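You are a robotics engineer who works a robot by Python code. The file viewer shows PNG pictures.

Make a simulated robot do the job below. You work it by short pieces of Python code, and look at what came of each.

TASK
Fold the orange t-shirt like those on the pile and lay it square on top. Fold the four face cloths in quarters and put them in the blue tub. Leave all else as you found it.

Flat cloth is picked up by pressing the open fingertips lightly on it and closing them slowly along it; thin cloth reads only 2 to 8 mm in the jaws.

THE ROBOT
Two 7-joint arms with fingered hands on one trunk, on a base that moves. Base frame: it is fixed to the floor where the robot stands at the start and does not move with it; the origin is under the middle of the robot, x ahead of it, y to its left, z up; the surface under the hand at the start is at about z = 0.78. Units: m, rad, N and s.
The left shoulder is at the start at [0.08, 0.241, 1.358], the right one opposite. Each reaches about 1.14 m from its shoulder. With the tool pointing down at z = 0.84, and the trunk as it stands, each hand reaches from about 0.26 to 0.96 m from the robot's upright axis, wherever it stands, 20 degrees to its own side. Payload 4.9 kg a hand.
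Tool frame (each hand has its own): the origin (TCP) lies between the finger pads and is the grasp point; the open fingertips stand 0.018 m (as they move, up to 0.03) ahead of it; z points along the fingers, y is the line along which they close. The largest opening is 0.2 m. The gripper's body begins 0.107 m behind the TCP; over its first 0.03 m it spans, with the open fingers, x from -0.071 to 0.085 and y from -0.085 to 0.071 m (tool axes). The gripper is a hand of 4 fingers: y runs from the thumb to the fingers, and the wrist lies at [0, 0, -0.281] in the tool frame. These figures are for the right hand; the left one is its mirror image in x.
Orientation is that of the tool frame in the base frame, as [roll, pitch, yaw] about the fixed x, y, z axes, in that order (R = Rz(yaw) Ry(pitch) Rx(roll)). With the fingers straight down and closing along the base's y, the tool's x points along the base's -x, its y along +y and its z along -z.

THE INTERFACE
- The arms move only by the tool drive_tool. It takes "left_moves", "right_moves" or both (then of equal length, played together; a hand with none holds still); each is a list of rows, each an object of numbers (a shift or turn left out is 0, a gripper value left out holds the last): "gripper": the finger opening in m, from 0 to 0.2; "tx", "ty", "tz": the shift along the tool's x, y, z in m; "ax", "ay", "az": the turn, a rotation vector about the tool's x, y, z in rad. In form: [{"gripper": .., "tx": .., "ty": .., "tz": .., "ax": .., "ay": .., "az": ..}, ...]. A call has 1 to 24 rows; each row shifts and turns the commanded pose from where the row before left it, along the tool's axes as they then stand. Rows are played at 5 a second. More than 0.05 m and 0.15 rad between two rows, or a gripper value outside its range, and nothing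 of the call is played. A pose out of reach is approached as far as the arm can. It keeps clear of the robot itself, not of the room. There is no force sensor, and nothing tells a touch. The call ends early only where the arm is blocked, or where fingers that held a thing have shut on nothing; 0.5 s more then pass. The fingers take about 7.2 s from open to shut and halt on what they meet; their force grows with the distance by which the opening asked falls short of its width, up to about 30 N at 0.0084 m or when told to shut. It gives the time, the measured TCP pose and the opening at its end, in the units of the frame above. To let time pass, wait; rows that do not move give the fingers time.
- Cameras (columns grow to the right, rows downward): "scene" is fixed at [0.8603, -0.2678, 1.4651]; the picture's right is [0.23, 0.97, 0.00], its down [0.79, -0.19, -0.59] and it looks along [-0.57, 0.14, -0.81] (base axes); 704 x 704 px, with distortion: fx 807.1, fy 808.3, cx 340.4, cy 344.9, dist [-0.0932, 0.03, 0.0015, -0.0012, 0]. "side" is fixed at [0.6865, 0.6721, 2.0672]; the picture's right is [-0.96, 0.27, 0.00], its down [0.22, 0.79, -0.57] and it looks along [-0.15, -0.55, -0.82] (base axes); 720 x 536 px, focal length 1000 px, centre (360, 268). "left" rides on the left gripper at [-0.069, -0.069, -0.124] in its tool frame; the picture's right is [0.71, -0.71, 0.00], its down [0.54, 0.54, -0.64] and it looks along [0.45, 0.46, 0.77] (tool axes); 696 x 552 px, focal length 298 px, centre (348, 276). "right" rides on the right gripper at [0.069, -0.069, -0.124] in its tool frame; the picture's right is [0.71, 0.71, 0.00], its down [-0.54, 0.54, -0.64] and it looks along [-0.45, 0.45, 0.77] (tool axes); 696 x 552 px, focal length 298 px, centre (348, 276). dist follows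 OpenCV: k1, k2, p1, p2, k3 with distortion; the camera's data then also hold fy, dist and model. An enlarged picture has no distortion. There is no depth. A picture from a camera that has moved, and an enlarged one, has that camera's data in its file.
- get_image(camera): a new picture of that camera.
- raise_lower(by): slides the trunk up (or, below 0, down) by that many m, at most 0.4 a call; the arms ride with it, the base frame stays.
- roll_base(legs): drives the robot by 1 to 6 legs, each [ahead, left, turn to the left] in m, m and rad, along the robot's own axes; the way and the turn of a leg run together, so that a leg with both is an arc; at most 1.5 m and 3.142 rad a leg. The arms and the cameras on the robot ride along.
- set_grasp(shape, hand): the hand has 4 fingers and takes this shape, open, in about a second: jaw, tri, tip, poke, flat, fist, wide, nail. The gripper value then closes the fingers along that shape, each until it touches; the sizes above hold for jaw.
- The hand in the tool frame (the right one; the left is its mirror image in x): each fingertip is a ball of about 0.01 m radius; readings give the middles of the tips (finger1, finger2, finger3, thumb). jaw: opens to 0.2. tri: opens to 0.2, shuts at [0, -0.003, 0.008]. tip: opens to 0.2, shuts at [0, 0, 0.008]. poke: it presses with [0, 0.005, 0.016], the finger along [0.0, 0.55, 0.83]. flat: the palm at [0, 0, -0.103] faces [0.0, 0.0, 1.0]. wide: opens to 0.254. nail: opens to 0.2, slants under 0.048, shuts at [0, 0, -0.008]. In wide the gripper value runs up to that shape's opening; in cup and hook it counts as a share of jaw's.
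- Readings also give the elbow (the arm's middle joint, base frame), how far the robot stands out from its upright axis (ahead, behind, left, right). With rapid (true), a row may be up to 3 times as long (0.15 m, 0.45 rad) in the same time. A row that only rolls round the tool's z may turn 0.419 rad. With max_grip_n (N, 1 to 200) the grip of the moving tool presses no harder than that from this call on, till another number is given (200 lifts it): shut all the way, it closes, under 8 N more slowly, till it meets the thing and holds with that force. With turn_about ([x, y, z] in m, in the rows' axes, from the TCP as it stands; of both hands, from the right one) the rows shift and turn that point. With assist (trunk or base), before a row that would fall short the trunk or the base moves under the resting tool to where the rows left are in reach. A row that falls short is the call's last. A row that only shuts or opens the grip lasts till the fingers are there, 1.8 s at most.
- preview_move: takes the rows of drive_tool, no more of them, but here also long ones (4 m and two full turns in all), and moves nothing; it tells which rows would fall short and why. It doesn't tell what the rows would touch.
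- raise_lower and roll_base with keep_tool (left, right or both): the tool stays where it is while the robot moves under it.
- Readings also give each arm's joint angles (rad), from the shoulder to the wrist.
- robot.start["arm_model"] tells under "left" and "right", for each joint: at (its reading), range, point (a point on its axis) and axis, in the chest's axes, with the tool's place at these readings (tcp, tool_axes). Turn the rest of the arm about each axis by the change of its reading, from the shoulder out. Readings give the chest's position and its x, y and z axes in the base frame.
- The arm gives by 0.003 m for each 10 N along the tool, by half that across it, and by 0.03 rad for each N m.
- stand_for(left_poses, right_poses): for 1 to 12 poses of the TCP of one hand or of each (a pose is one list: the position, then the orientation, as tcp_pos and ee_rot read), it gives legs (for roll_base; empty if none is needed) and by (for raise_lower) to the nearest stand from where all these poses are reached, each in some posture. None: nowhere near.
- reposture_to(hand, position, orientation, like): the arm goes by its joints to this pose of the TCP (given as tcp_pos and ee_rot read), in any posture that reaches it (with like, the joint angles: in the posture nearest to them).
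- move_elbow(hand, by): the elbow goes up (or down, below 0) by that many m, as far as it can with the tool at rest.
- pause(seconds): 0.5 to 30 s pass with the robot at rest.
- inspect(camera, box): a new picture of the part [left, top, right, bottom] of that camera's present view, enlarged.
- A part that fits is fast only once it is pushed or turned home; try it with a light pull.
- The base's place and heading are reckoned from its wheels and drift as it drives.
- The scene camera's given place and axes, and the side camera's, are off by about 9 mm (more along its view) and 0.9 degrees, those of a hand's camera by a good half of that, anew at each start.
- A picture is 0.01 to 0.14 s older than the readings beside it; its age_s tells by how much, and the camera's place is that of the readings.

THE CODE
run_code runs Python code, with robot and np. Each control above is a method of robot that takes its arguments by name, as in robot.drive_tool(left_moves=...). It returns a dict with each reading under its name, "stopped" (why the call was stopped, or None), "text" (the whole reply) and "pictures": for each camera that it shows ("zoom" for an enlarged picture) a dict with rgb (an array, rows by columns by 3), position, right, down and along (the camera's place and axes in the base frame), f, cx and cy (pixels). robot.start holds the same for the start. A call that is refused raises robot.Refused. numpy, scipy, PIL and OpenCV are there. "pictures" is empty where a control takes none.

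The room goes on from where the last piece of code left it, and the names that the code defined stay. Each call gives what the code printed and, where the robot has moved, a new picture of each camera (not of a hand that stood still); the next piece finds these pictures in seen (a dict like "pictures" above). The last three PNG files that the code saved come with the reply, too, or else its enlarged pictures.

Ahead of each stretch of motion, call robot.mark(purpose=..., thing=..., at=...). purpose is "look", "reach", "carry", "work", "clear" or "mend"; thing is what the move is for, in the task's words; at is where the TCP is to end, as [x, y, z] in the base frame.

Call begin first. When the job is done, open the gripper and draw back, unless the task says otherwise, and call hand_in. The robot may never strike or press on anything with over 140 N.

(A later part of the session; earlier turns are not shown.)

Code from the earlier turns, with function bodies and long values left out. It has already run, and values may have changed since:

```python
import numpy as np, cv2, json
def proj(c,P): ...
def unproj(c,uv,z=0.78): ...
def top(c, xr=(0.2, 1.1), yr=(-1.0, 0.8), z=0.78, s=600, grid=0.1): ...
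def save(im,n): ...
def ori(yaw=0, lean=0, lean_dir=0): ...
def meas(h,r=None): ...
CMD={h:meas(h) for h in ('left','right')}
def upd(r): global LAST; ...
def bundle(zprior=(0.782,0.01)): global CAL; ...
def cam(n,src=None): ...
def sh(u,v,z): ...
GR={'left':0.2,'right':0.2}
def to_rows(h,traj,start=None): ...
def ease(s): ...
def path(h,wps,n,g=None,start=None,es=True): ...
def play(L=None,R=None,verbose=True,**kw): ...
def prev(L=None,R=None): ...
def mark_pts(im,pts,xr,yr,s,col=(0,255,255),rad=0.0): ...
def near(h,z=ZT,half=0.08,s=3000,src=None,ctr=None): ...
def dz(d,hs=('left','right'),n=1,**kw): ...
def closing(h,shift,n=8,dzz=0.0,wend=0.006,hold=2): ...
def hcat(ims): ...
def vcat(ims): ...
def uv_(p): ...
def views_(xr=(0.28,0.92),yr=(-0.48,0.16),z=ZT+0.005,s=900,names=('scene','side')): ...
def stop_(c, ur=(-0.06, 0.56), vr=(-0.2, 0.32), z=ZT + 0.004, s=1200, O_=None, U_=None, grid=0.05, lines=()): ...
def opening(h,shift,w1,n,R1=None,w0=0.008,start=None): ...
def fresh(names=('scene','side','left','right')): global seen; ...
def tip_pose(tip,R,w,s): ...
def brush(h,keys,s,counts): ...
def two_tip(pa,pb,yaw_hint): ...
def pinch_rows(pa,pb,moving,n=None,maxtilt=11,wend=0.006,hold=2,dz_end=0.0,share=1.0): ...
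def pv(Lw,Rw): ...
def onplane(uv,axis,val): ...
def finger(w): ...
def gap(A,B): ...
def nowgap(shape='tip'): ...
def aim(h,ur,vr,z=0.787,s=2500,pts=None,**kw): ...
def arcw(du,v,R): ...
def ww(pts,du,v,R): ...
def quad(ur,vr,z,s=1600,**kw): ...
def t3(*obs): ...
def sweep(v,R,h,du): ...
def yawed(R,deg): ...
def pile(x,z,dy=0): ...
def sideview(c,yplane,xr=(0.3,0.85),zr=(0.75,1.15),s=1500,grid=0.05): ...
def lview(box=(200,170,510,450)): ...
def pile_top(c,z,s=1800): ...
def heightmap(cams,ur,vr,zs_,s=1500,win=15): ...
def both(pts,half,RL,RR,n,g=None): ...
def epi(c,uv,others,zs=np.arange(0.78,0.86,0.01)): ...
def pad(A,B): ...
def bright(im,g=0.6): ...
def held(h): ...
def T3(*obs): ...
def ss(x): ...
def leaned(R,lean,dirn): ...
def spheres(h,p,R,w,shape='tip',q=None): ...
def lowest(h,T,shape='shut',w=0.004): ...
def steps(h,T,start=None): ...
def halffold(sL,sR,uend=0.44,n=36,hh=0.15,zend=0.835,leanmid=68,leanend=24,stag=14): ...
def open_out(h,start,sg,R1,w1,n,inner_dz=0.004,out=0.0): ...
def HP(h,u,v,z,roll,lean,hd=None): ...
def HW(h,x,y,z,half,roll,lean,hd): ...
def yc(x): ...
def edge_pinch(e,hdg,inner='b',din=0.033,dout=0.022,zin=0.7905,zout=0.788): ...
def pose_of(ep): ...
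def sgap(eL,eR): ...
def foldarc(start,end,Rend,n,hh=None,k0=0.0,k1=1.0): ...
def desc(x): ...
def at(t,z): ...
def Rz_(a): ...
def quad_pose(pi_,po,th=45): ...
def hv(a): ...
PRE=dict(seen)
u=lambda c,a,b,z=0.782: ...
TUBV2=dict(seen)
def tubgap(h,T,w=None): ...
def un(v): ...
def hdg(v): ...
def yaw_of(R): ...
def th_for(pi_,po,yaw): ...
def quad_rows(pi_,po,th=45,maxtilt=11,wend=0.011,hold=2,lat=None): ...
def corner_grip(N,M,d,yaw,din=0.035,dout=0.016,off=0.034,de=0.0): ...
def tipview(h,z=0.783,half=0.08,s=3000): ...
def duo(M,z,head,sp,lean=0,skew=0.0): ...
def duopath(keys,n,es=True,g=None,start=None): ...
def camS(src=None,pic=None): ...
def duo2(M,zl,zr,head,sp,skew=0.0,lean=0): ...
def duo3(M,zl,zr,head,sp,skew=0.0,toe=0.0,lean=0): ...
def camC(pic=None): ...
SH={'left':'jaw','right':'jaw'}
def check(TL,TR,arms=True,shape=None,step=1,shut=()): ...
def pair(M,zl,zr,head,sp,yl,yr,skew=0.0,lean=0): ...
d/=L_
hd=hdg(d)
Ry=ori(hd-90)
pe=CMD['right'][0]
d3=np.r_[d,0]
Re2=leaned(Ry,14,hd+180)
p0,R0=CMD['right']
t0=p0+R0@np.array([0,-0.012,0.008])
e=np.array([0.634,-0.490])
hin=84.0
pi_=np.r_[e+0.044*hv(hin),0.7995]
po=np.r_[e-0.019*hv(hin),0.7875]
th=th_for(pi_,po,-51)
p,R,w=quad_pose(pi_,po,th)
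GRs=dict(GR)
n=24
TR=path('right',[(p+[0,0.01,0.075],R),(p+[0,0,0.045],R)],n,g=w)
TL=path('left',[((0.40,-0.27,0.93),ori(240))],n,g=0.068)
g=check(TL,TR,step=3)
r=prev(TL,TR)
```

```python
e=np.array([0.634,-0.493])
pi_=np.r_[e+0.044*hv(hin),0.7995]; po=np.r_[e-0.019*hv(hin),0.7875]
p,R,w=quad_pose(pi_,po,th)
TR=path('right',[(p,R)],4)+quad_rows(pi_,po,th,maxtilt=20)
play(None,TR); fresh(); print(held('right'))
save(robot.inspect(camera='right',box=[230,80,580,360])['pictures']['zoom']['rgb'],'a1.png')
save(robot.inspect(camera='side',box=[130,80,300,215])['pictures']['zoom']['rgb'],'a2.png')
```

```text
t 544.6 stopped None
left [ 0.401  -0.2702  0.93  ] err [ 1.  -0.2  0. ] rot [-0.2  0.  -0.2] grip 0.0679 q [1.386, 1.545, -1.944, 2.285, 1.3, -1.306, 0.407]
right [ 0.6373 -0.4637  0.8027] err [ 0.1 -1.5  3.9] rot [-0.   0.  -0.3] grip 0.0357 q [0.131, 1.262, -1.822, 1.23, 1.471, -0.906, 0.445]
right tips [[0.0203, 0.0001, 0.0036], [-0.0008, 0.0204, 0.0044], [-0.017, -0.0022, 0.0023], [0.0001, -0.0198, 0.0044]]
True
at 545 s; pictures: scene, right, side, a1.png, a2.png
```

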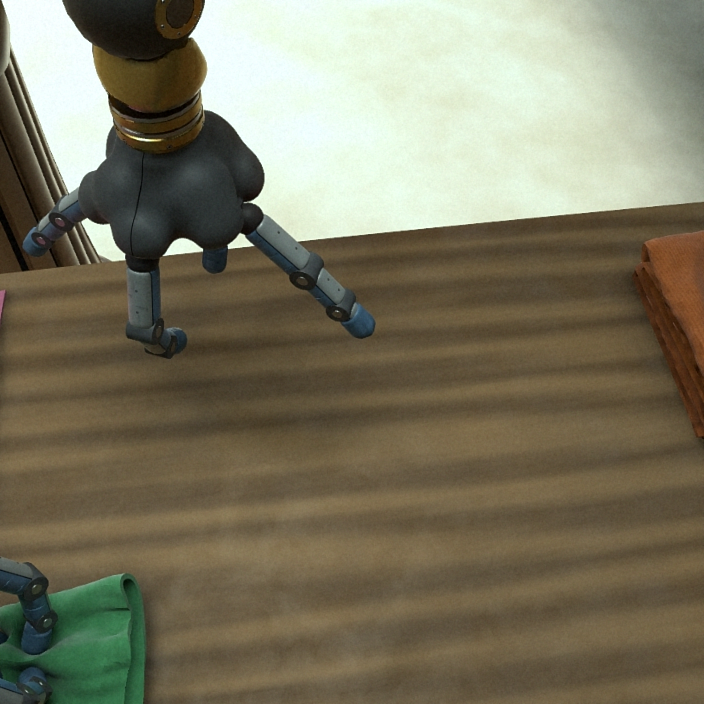

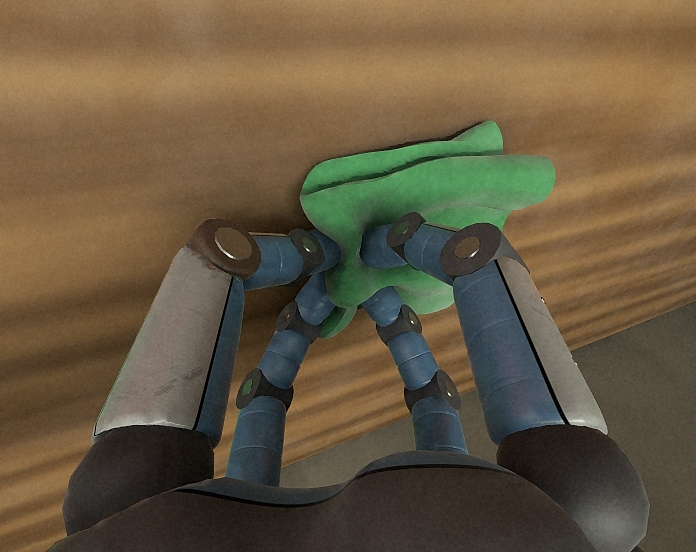

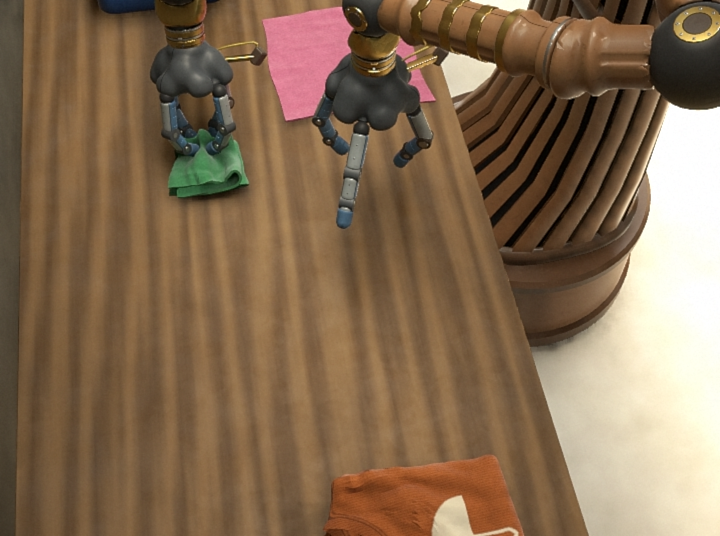

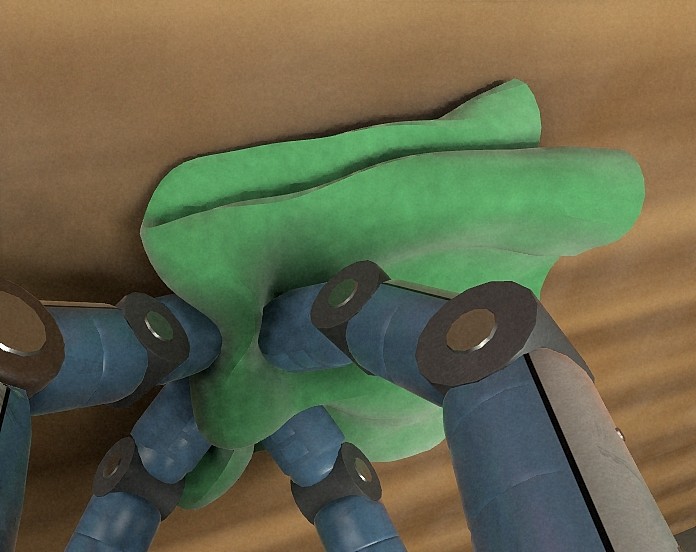

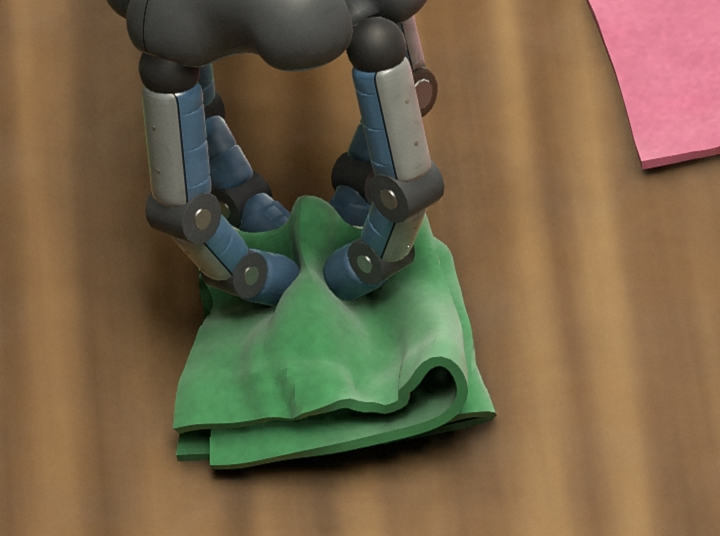

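```python
p0,R0=CMD['right']; print(R0[:,2])
robot.mark(purpose='carry',thing='green face cloth',at=[0.635,-0.995,0.835])
TR=path('right',[(p0+[0,0.004,0.06],R0),((0.636,-0.50,0.94),R0),((0.635,-0.62,0.985),R0)],11)
r=prev(None,TR)
if 'every row' in r['text']:
    play(None,TR); fresh()
    save(robot.inspect(camera='right',box=[230,80,580,360])['pictures']['zoom']['rgb'],'a1.png')
    zS=robot.inspect(camera='side',box=[110,0,280,130])['pictures']['zoom']; save(zS['rgb'],'a2.png')
```

```text
[ 0.0358  0.3401 -0.9397]
every row is in reach
right fingertips at the last pose, as now bent (base frame): [[0.621, -0.604, 0.986], [0.65, -0.608, 0.986], [0.644, -0.634, 0.979], [0.619, -0.631, 0.976]]
t 547.2 stopped None
left [ 0.4009 -0.2706  0.9301] err [ 0.9 -0.6  0.1] rot [-0.2  0.  -0.2] grip 0.0679 q [1.386, 1.543, -1.944, 2.285, 1.299, -1.306, 0.408]
right [ 0.6344 -0.6211  0.9853] err [-0.6 -1.1  0.3] rot [-0.   0.  -0.2] grip 0.0316 q [0.524, 1.499, -1.735, 1.672, 1.595, -1.082, 0.452]
right tips [[0.02, -0.0007, 0.0051], [0.0, 0.0199, 0.0048], [-0.0162, -0.0015, 0.0029], [-0.0001, -0.0188, 0.0051]]
at 548 s; pictures: scene, right, side, a1.png, a2.png
```

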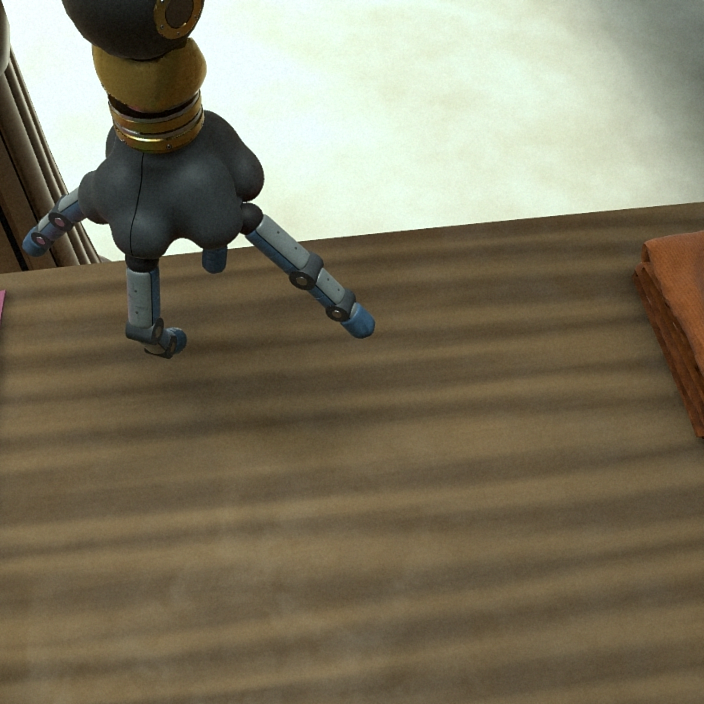

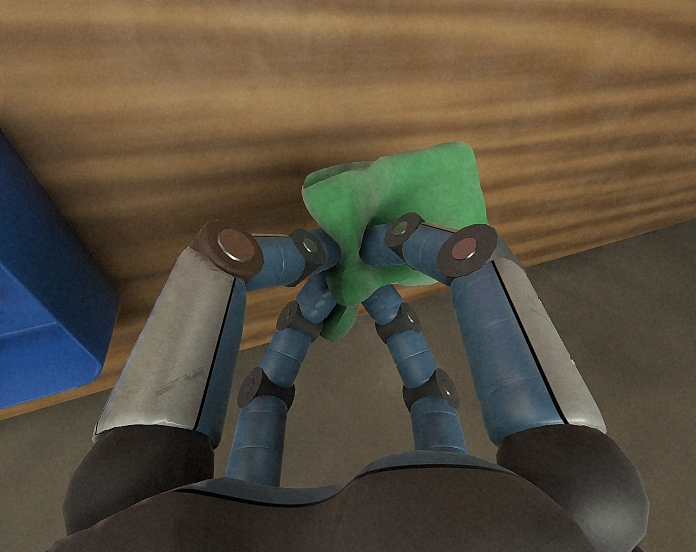

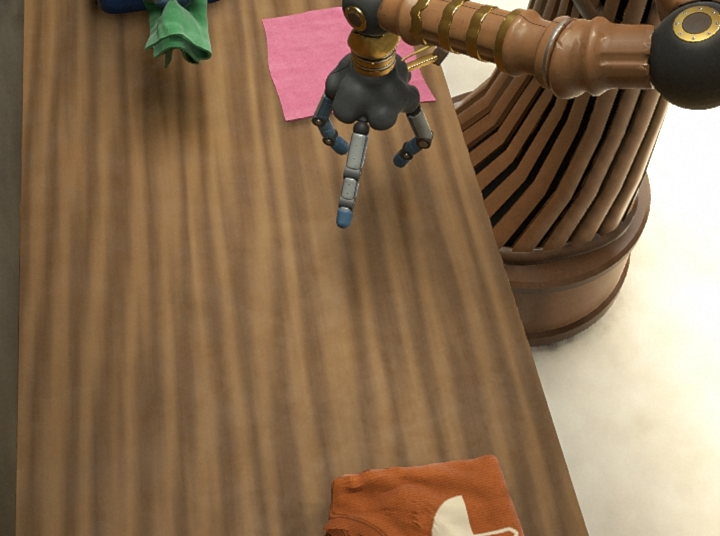

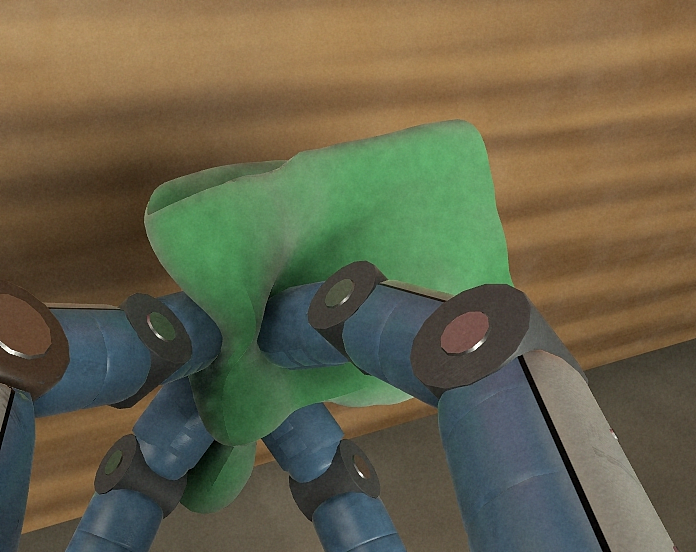

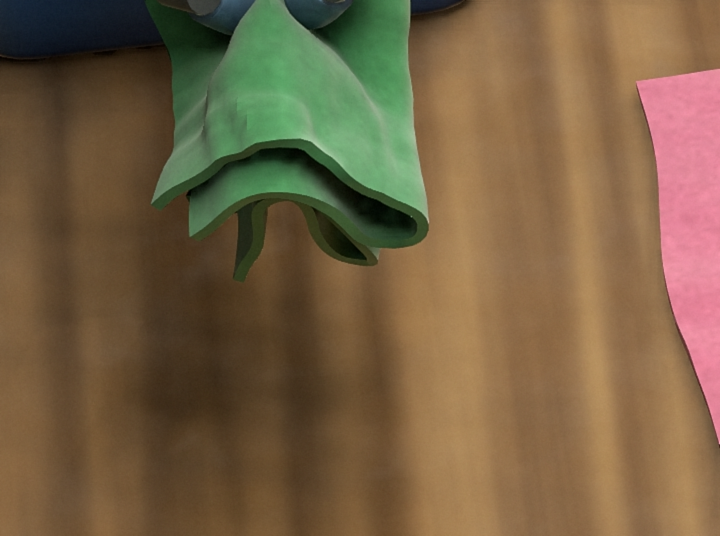

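```python
S_=camS(pic=zS); tc=meas('right')[0]
for nm,uv in (('far leg',(239,279)),('near tube',(375,262)),('L3 corner',(192,237)),('L4 corner',(153,205)),('top tube',(425,235))):
    print(nm,[(round(z,2),(unproj(S_,np.array(uv,float),z)-tc)[:2].round(3).tolist(),round(float(np.linalg.norm(unproj(S_,np.array(uv,float),z)-tc)),3)) for z in (0.88,0.90,0.92,0.94,0.96)])
T3((S_,(420,225)),(cam('right'),(466,146)))
save(robot.inspect(camera='side',box=[145,20,225,80])['pictures']['zoom']['rgb'],'a2.png')
```

```text
far leg [(0.88, [0.038, 0.055], 0.125), (0.9, [0.038, 0.076], 0.12), (0.92, [0.039, 0.097], 0.123), (0.94, [0.039, 0.118], 0.132), (0.96, [0.039, 0.139], 0.146)]
near tube [(0.88, [-0.016, 0.059], 0.122), (0.9, [-0.015, 0.08], 0.118), (0.92, [-0.014, 0.101], 0.121), (0.94, [-0.012, 0.122], 0.131), (0.96, [-0.011, 0.143], 0.146)]
L3 corner [(0.88, [0.053, 0.026], 0.121), (0.9, [0.053, 0.048], 0.111), (0.92, [0.053, 0.069], 0.109), (0.94, [0.052, 0.091], 0.114), (0.96, [0.052, 0.112], 0.127)]
L4 corner [(0.88, [0.065, 0.004], 0.124), (0.9, [0.065, 0.026], 0.11), (0.92, [0.064, 0.048], 0.103), (0.94, [0.064, 0.07], 0.105), (0.96, [0.064, 0.092], 0.115)]
top tube [(0.88, [-0.038, 0.049], 0.122), (0.9, [-0.036, 0.071], 0.117), (0.92, [-0.035, 0.092], 0.118), (0.94, [-0.033, 0.113], 0.126), (0.96, [-0.032, 0.134], 0.14)]
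[ 0.6017 -0.5175  0.9367] uv [0.6017 0.5175] [array([-0.1,  0.1]), array([-0. , -0.1])]
at 548 s; pictures: a2.png
```

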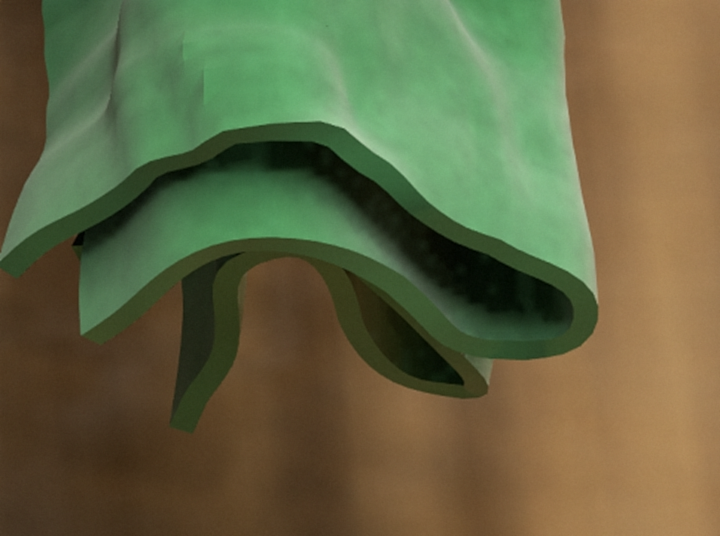

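```python
Rt=ori(-49.5)
def Rl(a): return leaned(Rt,a,85.5)
TR=path('right',[((0.642,-0.85,0.995),Rl(20)),((0.650,-0.962,0.955),Rl(20)),((0.648,-0.985,0.895),Rl(18)),((0.636,-0.998,0.86),Rl(10)),((0.633,-1.0,0.836),Rl(5))],22)
OP=opening('right',[0,-0.004,0.012],0.055,7,R1=Rl(0),w0=0.02,start=TR[-1][:2])
print(steps('right',TR),tubgap('right',TR+OP,0.02)); r=prev(None,TR)
if 'every row' in r['text'] and min(tubgap('right',TR+OP,0.02))>5:
    play(None,TR); fresh(('right',))
    save(robot.inspect(camera='right',box=[200,60,600,380])['pictures']['zoom']['rgb'],'a1.png')
```

```text
(np.float64(0.032), np.float64(0.059)) [177, 169, 159, 147, 134, 119, 105, 95, 90, 91, 98, 103, 108, 97, 87, 73, 55, 41, 30, 24, 22, 23, 22, 21, 19, 19, 18, 18, 19]
every row is in reach
right fingertips at the last pose, as now bent (base frame): [[0.619, -0.985, 0.832], [0.647, -0.988, 0.832], [0.642, -1.014, 0.831], [0.618, -1.012, 0.829]]
t 553.3 stopped None
left [ 0.401  -0.2708  0.9304] err [ 1.  -0.8  0.4] rot [-0.2  0.  -0.2] grip 0.0679 q [1.386, 1.543, -1.944, 2.285, 1.299, -1.306, 0.407]
right [ 0.6325 -1.0011  0.8368] err [-0.5 -1.1  0.8] rot [0.1 0.2 0.1] grip 0.0313 q [0.96, 1.421, -1.948, 1.552, 1.492, -1.138, -0.084]
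right tips [[0.02, -0.0007, 0.0051], [-0.0001, 0.0179, 0.0053], [-0.0163, -0.0035, 0.0031], [0.0006, -0.0199, 0.0052]]
at 553 s; pictures: scene, right, side, a1.png
```

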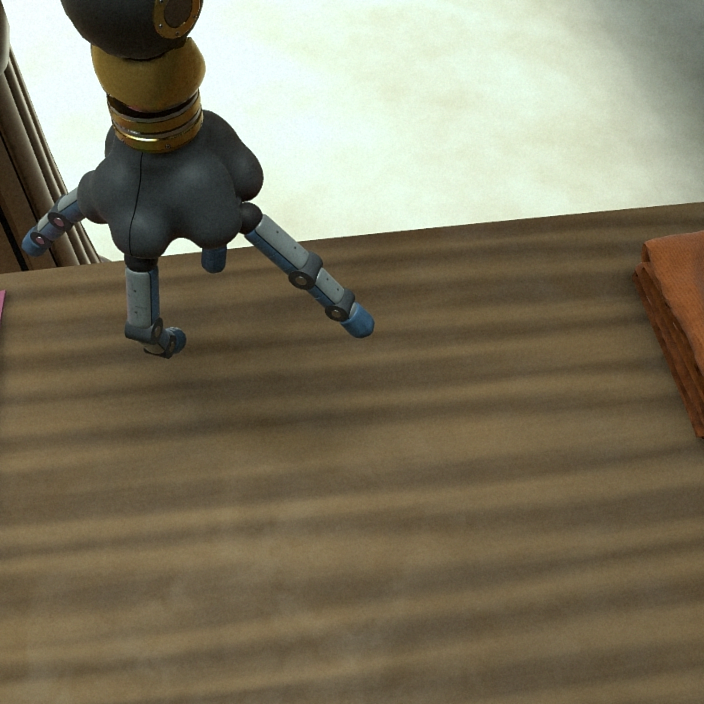

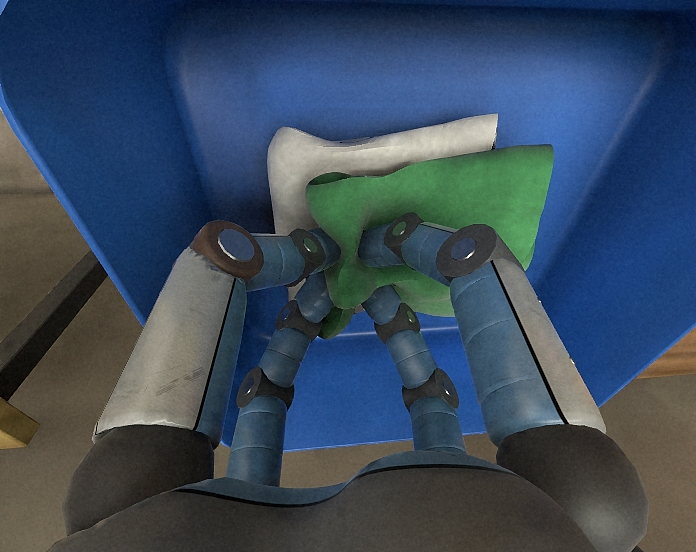

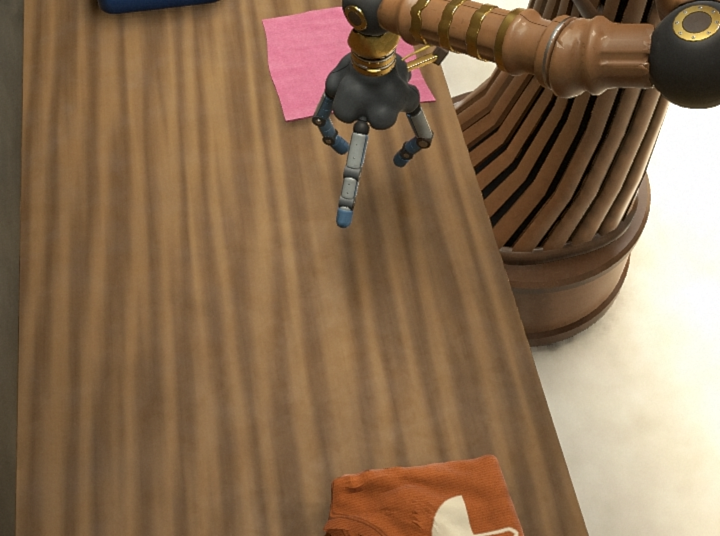

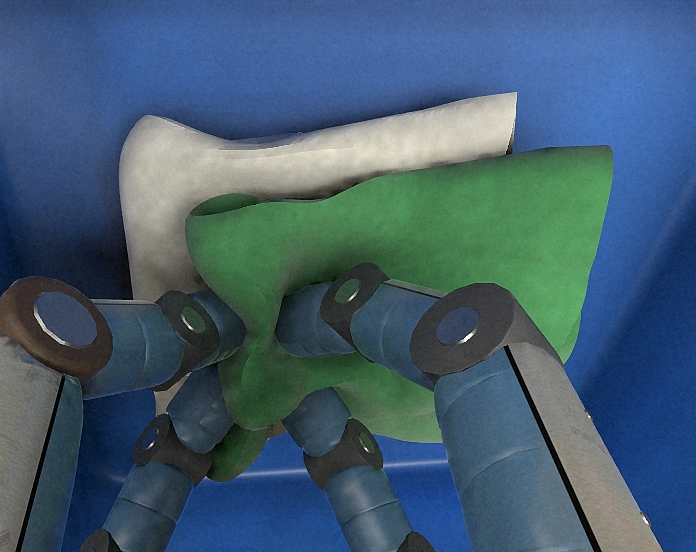

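```python
robot.mark(purpose='clear',thing='green face cloth',at=[0.60,-0.87,0.96])
TR=OP+path('right',[((0.632,-0.998,0.90),Rt),((0.60,-0.87,0.965),Rt)],9,start=OP[-1][:2])
print(steps('right',TR),tubgap('right',TR,0.02)); r=prev(None,TR)
if 'every row' in r['text']:
    play(None,TR); fresh()
    save(robot.inspect(camera='right',box=[130,30,380,250])['pictures']['zoom']['rgb'],'a1.png')
    save(top(cam('right'),(0.45,0.85),(-1.15,-0.75),0.82,2000,0.05),'a2.png')
```

```text
(np.float64(0.03), np.float64(0.012)) [22, 21, 19, 19, 18, 18, 19, 25, 36, 49, 65, 73, 75, 76, 70, 66]
every row is in reach
right fingertips at the last pose, as now bent (base frame): [[0.586, -0.856, 0.959], [0.613, -0.859, 0.96], [0.608, -0.885, 0.961], [0.584, -0.884, 0.959]]
t 557.2 stopped None
left [ 0.401  -0.2708  0.9304] err [ 1.  -0.8  0.4] rot [-0.2  0.  -0.2] grip 0.0679 q [1.384, 1.543, -1.946, 2.285, 1.299, -1.306, 0.408]
right [ 0.5999 -0.8711  0.965 ] err [-0.1 -1.1  0. ] rot [ 0.  -0.2  0. ] grip 0.0542 q [0.82, 1.6, -1.843, 1.829, 1.524, -1.297, 0.309]
right tips [[0.0367, 0.0006, 0.0083], [-0.0003, 0.0368, 0.0071], [-0.0367, -0.0008, 0.0078], [0.0003, -0.0361, 0.0083]]
at 557 s; pictures: scene, right, side, a1.png, a2.png
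```

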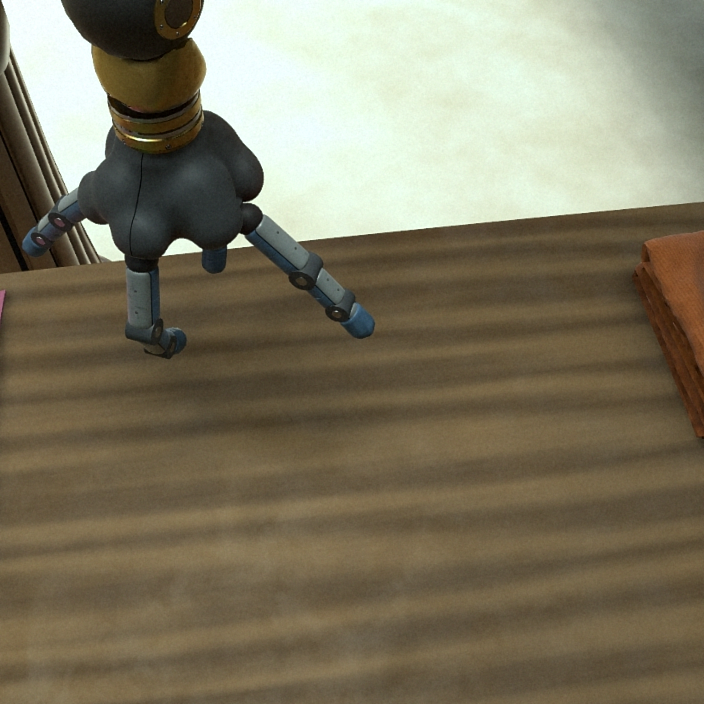

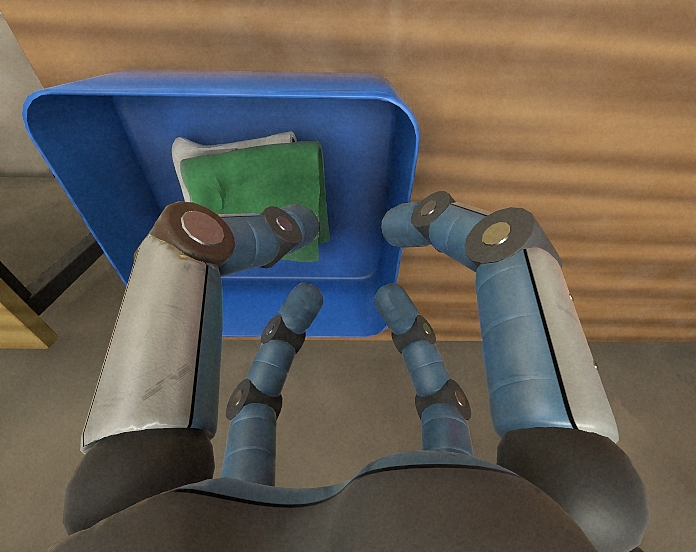

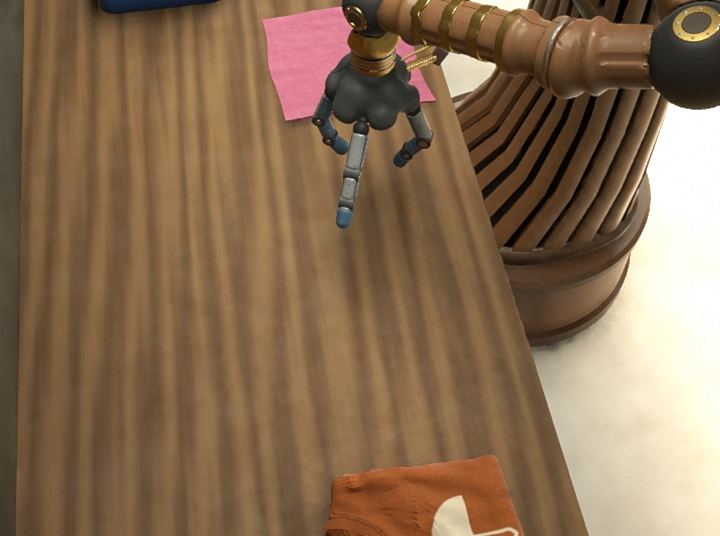

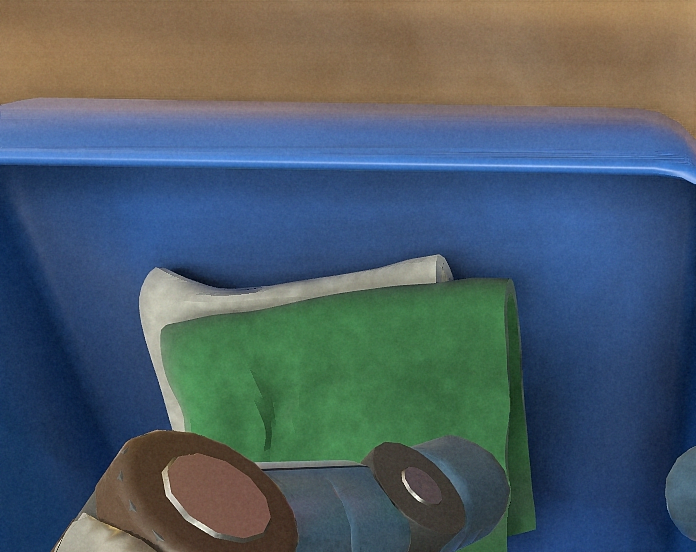

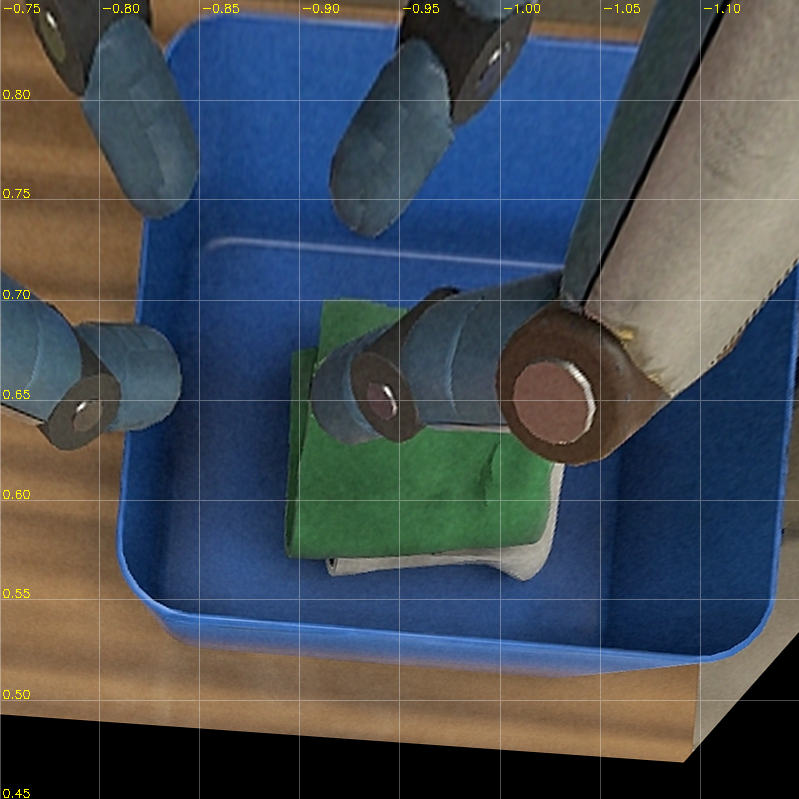

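```python
c0=camS(PRE)
save(hcat([top(c0,(0.12,0.58),(-0.85,-0.42),0.783,1200,0.05),top(cam('right',TUBV2),(0.12,0.58),(-0.85,-0.42),0.783,1200,0.05)]),'a1.png')
print([unproj(c0,np.array(u_,float),0.783)[:2].round(4).tolist() for u_ in ((436,100),(401,2),(286,120),(262,19))])
def tip_grip(inner,hout,din_=0.040,dout=0.02,nrm=0.0,innerside='b',zin=0.7905,zout=0.7875):
    """inner: xy of the inner tip; hout: heading from it to the outer tip; nrm: heading of the edge's outward normal"""
    D=(din_+dout)/np.cos(np.radians(hout-nrm)); a=np.r_[inner,zin]; b=np.r_[np.array(inner)+D*hv(hout),zout]
    return (b,a,'a') if innerside=='b' else (a,b,'b')
for off in (-22,-26,-30):
  for side in ('a','b'):
    eL=tip_grip((0.452,-0.511),off-2,nrm=-2,innerside='a'); eR=tip_grip((0.444,-0.708),off-2,nrm=-2,innerside=side)
    print(off,side,sgap(eL,eR),round(yaw_of(pose_of(eL)[1])),round(yaw_of(pose_of(eR)[1])))
```

```text
[[0.2311, -0.4682], [0.2177, -0.7249], [0.493, -0.4907], [0.4794, -0.7473]]
-22 a [19, 24] -114 -114
-22 b [19, 25] -114 66
-26 a [21, 20] -118 -118
-26 b [21, 27] -118 62
-30 a [17, 16] -122 -122
-30 b [24, 31] -122 58
at 557 s; pictures: a1.png
```

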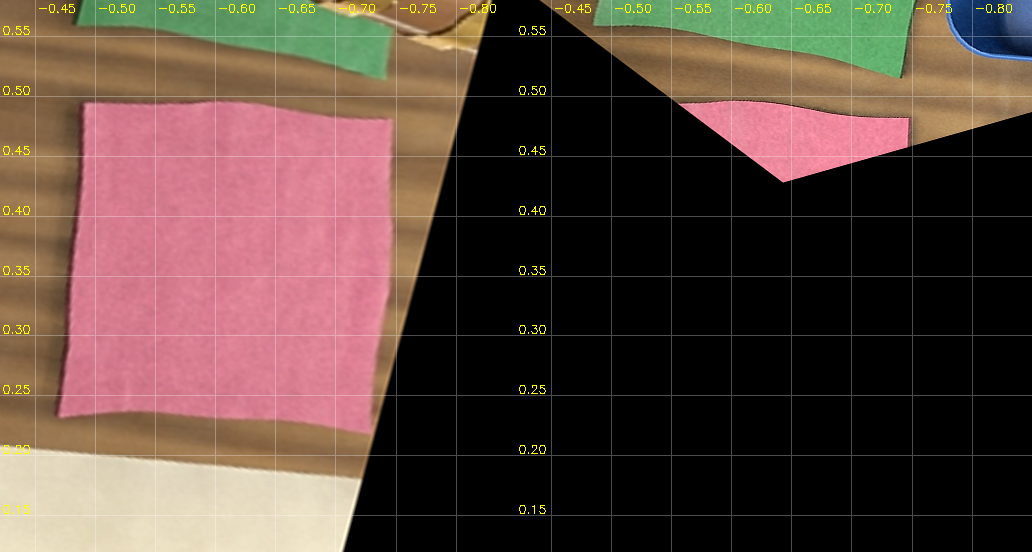

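```python
eL=tip_grip((0.452,-0.510),-27,nrm=-3,innerside='a'); eR=tip_grip((0.442,-0.707),-27,nrm=-5,innerside='a')
pL,RL,wL=pose_of(eL); pR,RR,wR=pose_of(eR); print(pL,pR,wL,wR,sgap(eL,eR))
robot.mark(purpose='reach',thing='pink face cloth',at=pR.round(3).tolist())
upd(robot.raise_lower(by=0.08))
for h in ('left','right'): CMD[h]=meas(h)
upd(robot.set_grasp(shape='tip',hand='right')); GR['right']=0.2; SH['right']='tip'
n=28
TL=path('left',[(pL+[-0.02,0.09,0.10],RL),(pL+[0,0.005,0.035],RL)],n,g=wL)
TR=path('right',[((0.50,-0.745,0.97),ori(-112)),(pR+[0,-0.005,0.035],RR)],n,g=wR)
print(steps('left',TL),steps('right',TR)); g=check(TL,TR,step=2); r=prev(TL,TR)
k=int(np.argmin([abs(t[0][2]-0.965) for t in TR]))+1; print(k,TR[k-1][0])
if g>12 and 'every row' in r['text']:
    play(TL[:k],TR[:k]); fresh()
    uv=proj(cam('right'),np.array([0.64,-0.94,0.82])); print(uv)
    save(robot.inspect(camera='right',box=[int(max(uv[0]-110,0)),int(max(uv[1]-85,0)),int(min(uv[0]+110,696)),int(min(uv[1]+85,552))])['pictures']['zoom']['rgb'],'a1.png')
```

```text
[ 0.4816 -0.5251  0.797 ] [ 0.4712 -0.7219  0.797 ] 0.04574665691879427 0.04478158602709077 [20, 22]
(np.float64(0.015), np.float64(0.005)) (np.float64(0.019), np.float64(0.07))
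gaps mm [352, 347, 314, 278, 242, 210, 179, 145, 118, 97, 74, 57, 38, 31, 29] q {'left': [0.72, 1.17, -2.01, 1.83, 1.08, -1.33, 0.78], 'right': [0.63, 1.24, -2.06, 1.84, 1.14, -1.2, 1.84]}
every row is in reach
left fingertips at the last pose, as now bent (base frame): [[0.417, -0.65, 0.844], [0.52, -0.538, 0.822], [0.549, -0.389, 0.846], [0.443, -0.499, 0.826]]
right fingertips at the last pose, as now bent (base frame): [[0.537, -0.599, 0.844], [0.568, -0.776, 0.819], [0.407, -0.852, 0.841], [0.374, -0.677, 0.828]]
19 [ 0.4993 -0.7445  0.9688]
t 564.8 stopped None
left [ 0.4671 -0.4513  0.8841] err [ 0.9  0.8 -0.4] rot [ 0.2 -0.1  0. ] grip 0.0459 q [0.897, 1.265, -2.009, 1.991, 1.127, -1.354, 0.738]
right [ 0.499  -0.7446  0.9698] err [-0.3 -0.1  1. ] rot [ 0.2  0.2 -0.2] grip 0.0939 q [0.663, 1.447, -1.918, 1.998, 1.307, -1.309, 1.785]
left tips [[-0.1462, 0.0005, -0.012], [-0.0001, 0.0324, 0.0082], [0.1444, -0.0006, -0.0109], [-0.0004, -0.0331, 0.0083]]
right tips [[0.1463, -0.0003, -0.0145], [0.0003, 0.0569, 0.0082], [-0.1464, 0.0, -0.0126], [0.0001, -0.0575, 0.0077]]
[384.8453 331.5867]
at 565 s; pictures: scene, right, left, side, a1.png
```

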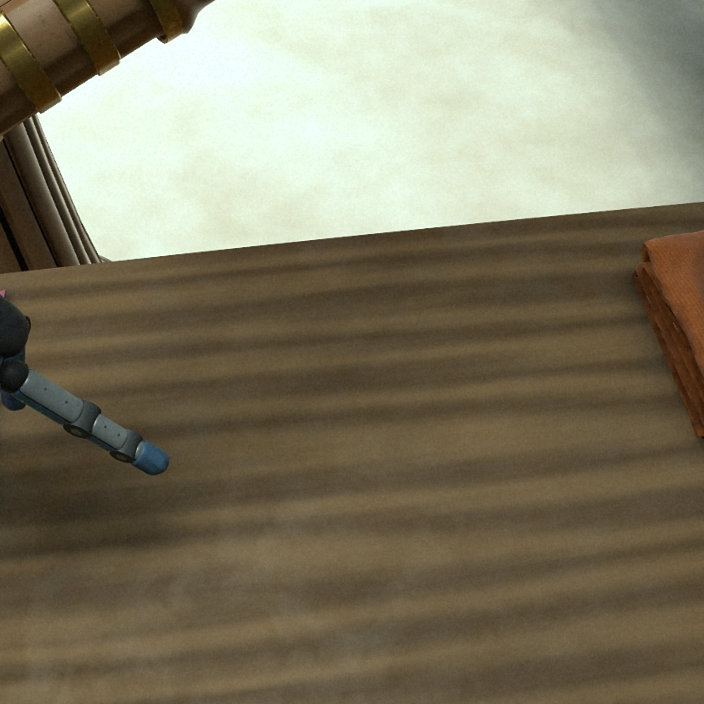

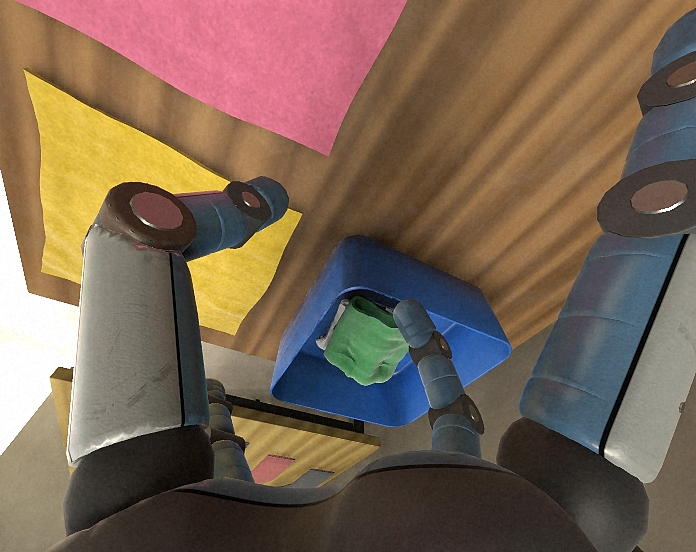

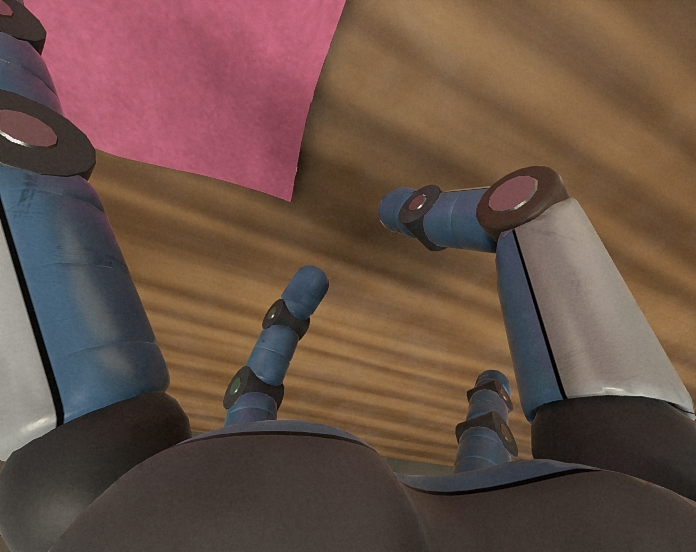

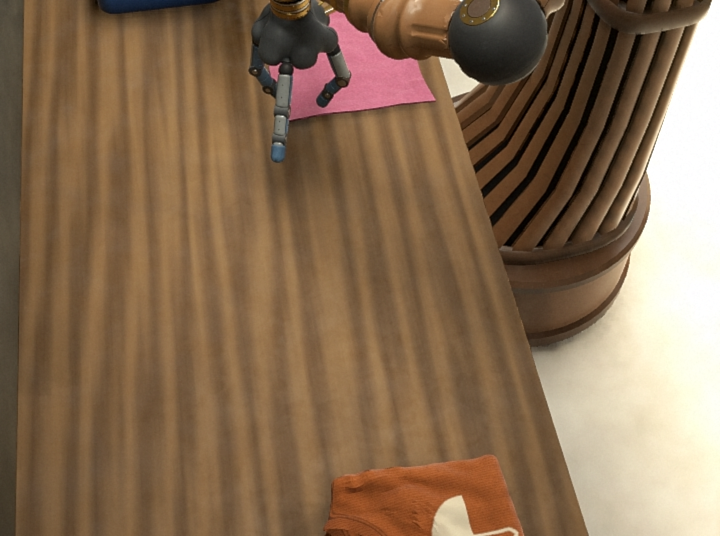

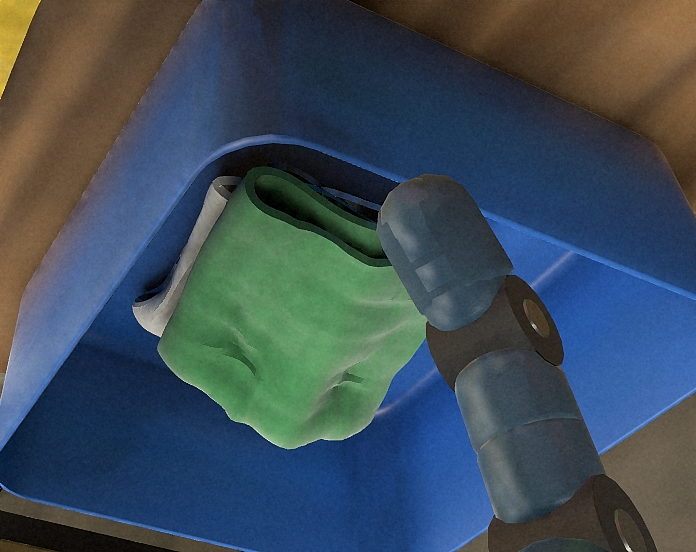

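```python
YV=dict(seen)
za=robot.inspect(camera='right',box=[340,280,440,350])['pictures']['zoom']['rgb']
play(TL[k:k+2],TR[k:k+2],verbose=False); fresh()
uv=proj(cam('right'),np.array([0.65,-0.91,0.82])); print(uv)
zb=robot.inspect(camera='right',box=[int(uv[0]-65),int(uv[1]-45),int(uv[0]+65),int(uv[1]+55)])['pictures']['zoom']['rgb']
gam=lambda im:(255*(im/255.)**0.6).astype(np.uint8)
save(hcat([gam(za),gam(zb)]),'a1.png')
save(top(cam('right',YV),(0.12,0.58),(-1.15,-0.70),0.783,1400,0.05),'a2.png')
```

```text
[413.2304 341.057 ]
at 566 s; pictures: scene, right, left, side, a1.png, a2.png
```

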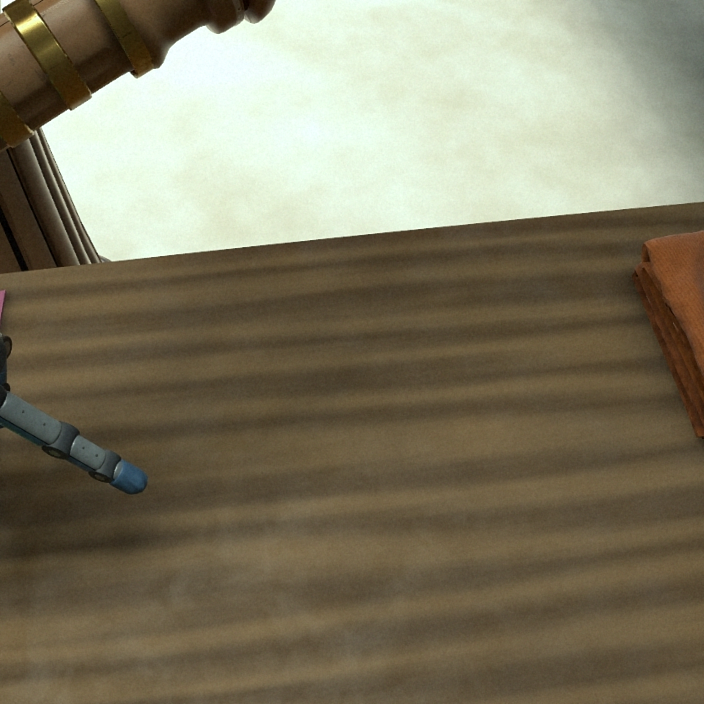

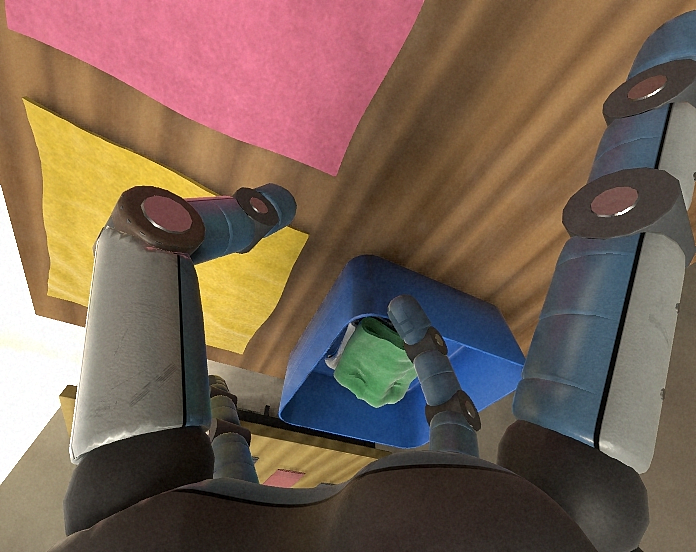

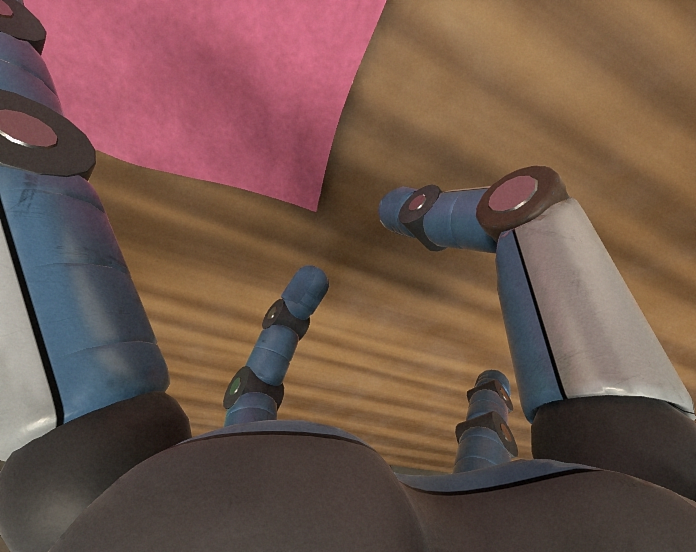

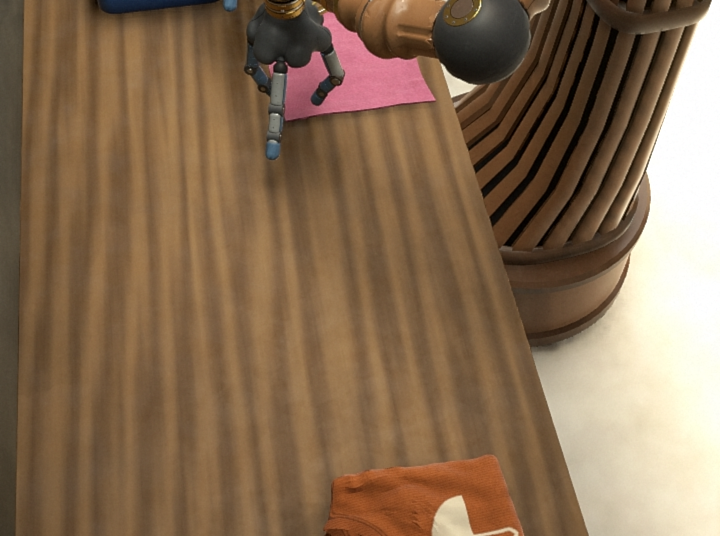

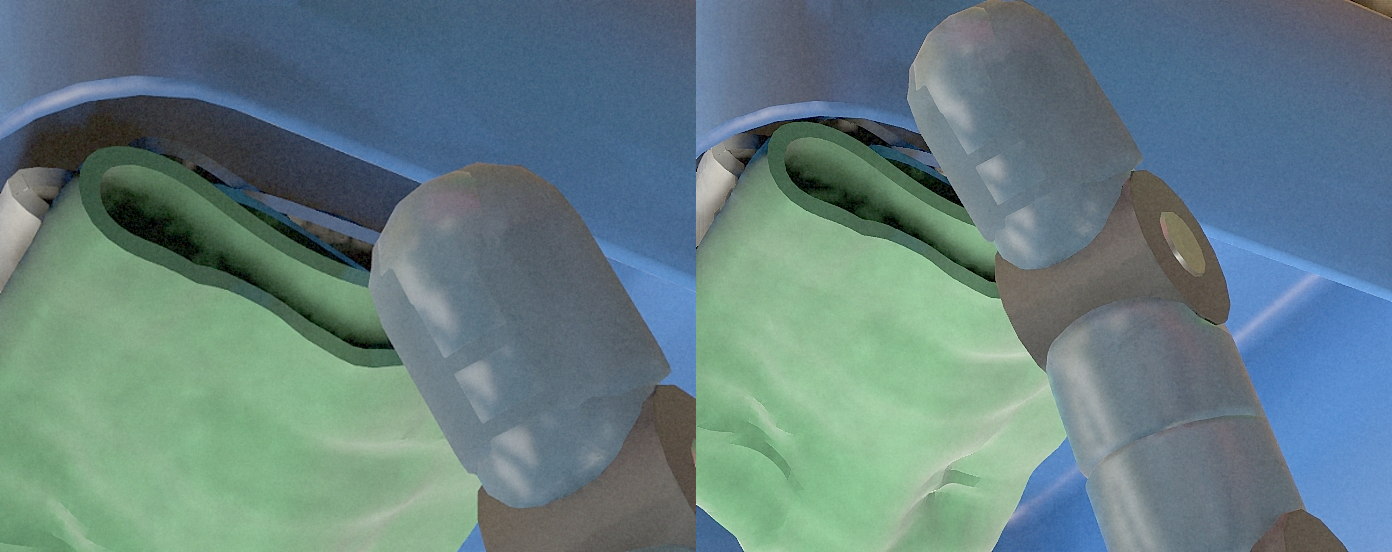

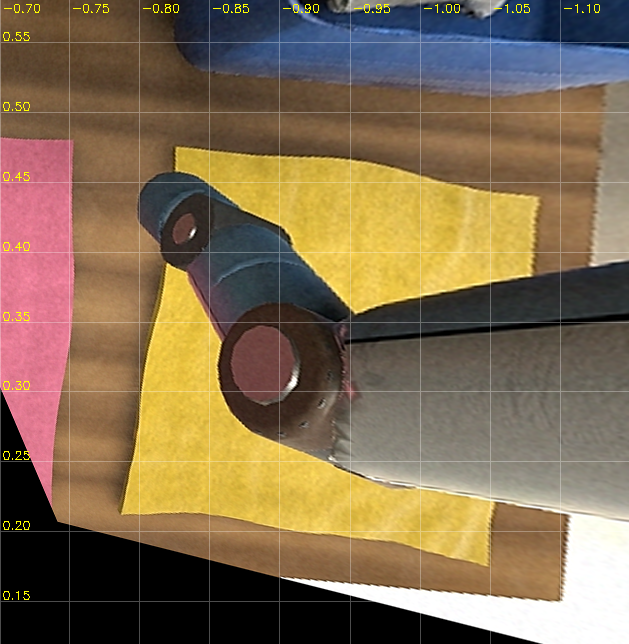

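```python
play(TL[k+2:],TR[k+2:]); fresh()
save(hcat([tipview('left'),tipview('right')]),'a1.png')
PL=pinch_rows(*eL,n=10); PR=pinch_rows(*eR,n=10)
A_=path('left',[(pL,RL)],3)+PL; B_=path('right',[(pR,RR)],3)+PR
g=check(A_,B_,step=2); r=prev(A_,B_)
```

```text
t 567.6 stopped None
left [ 0.4821 -0.5189  0.8321] err [0.5 1.2 0.1] rot [ 0.2 -0.1  0. ] grip 0.0459 q [0.733, 1.168, -2.005, 1.838, 1.075, -1.332, 0.784]
right [ 0.4709 -0.7275  0.8327] err [-0.3 -0.6  0.7] rot [-0.2 -0.1  0.1] grip 0.0459 q [0.618, 1.253, -2.072, 1.845, 1.143, -1.197, 1.854]
left tips [[-0.1462, 0.0005, -0.012], [-0.0001, 0.0324, 0.0082], [0.1444, -0.0006, -0.0109], [-0.0004, -0.0331, 0.0083]]
right tips [[0.1457, 0.0, -0.0131], [-0.0002, 0.0304, 0.0069], [-0.1419, 0.0011, -0.0102], [-0.0003, -0.0308, 0.0086]]
gaps mm [27, 20, 22, 22, 22, 22, 22, 22] q {'left': [0.7, 1.13, -2.04, 1.76, 1.1, -1.33, 0.76], 'right': [0.6, 1.19, -2.09, 1.77, 1.18, -1.15, 1.8]}
every row is in reach
left fingertips at the last pose, as now bent (base frame): [[0.4, -0.646, 0.809], [0.492, -0.529, 0.785], [0.531, -0.387, 0.808], [0.435, -0.5, 0.792]]
right fingertips at the last pose, as now bent (base frame): [[0.522, -0.583, 0.811], [0.481, -0.726, 0.787], [0.39, -0.84, 0.807], [0.426, -0.698, 0.793]]
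at 568 s; pictures: scene, right, left, side, a1.png
```

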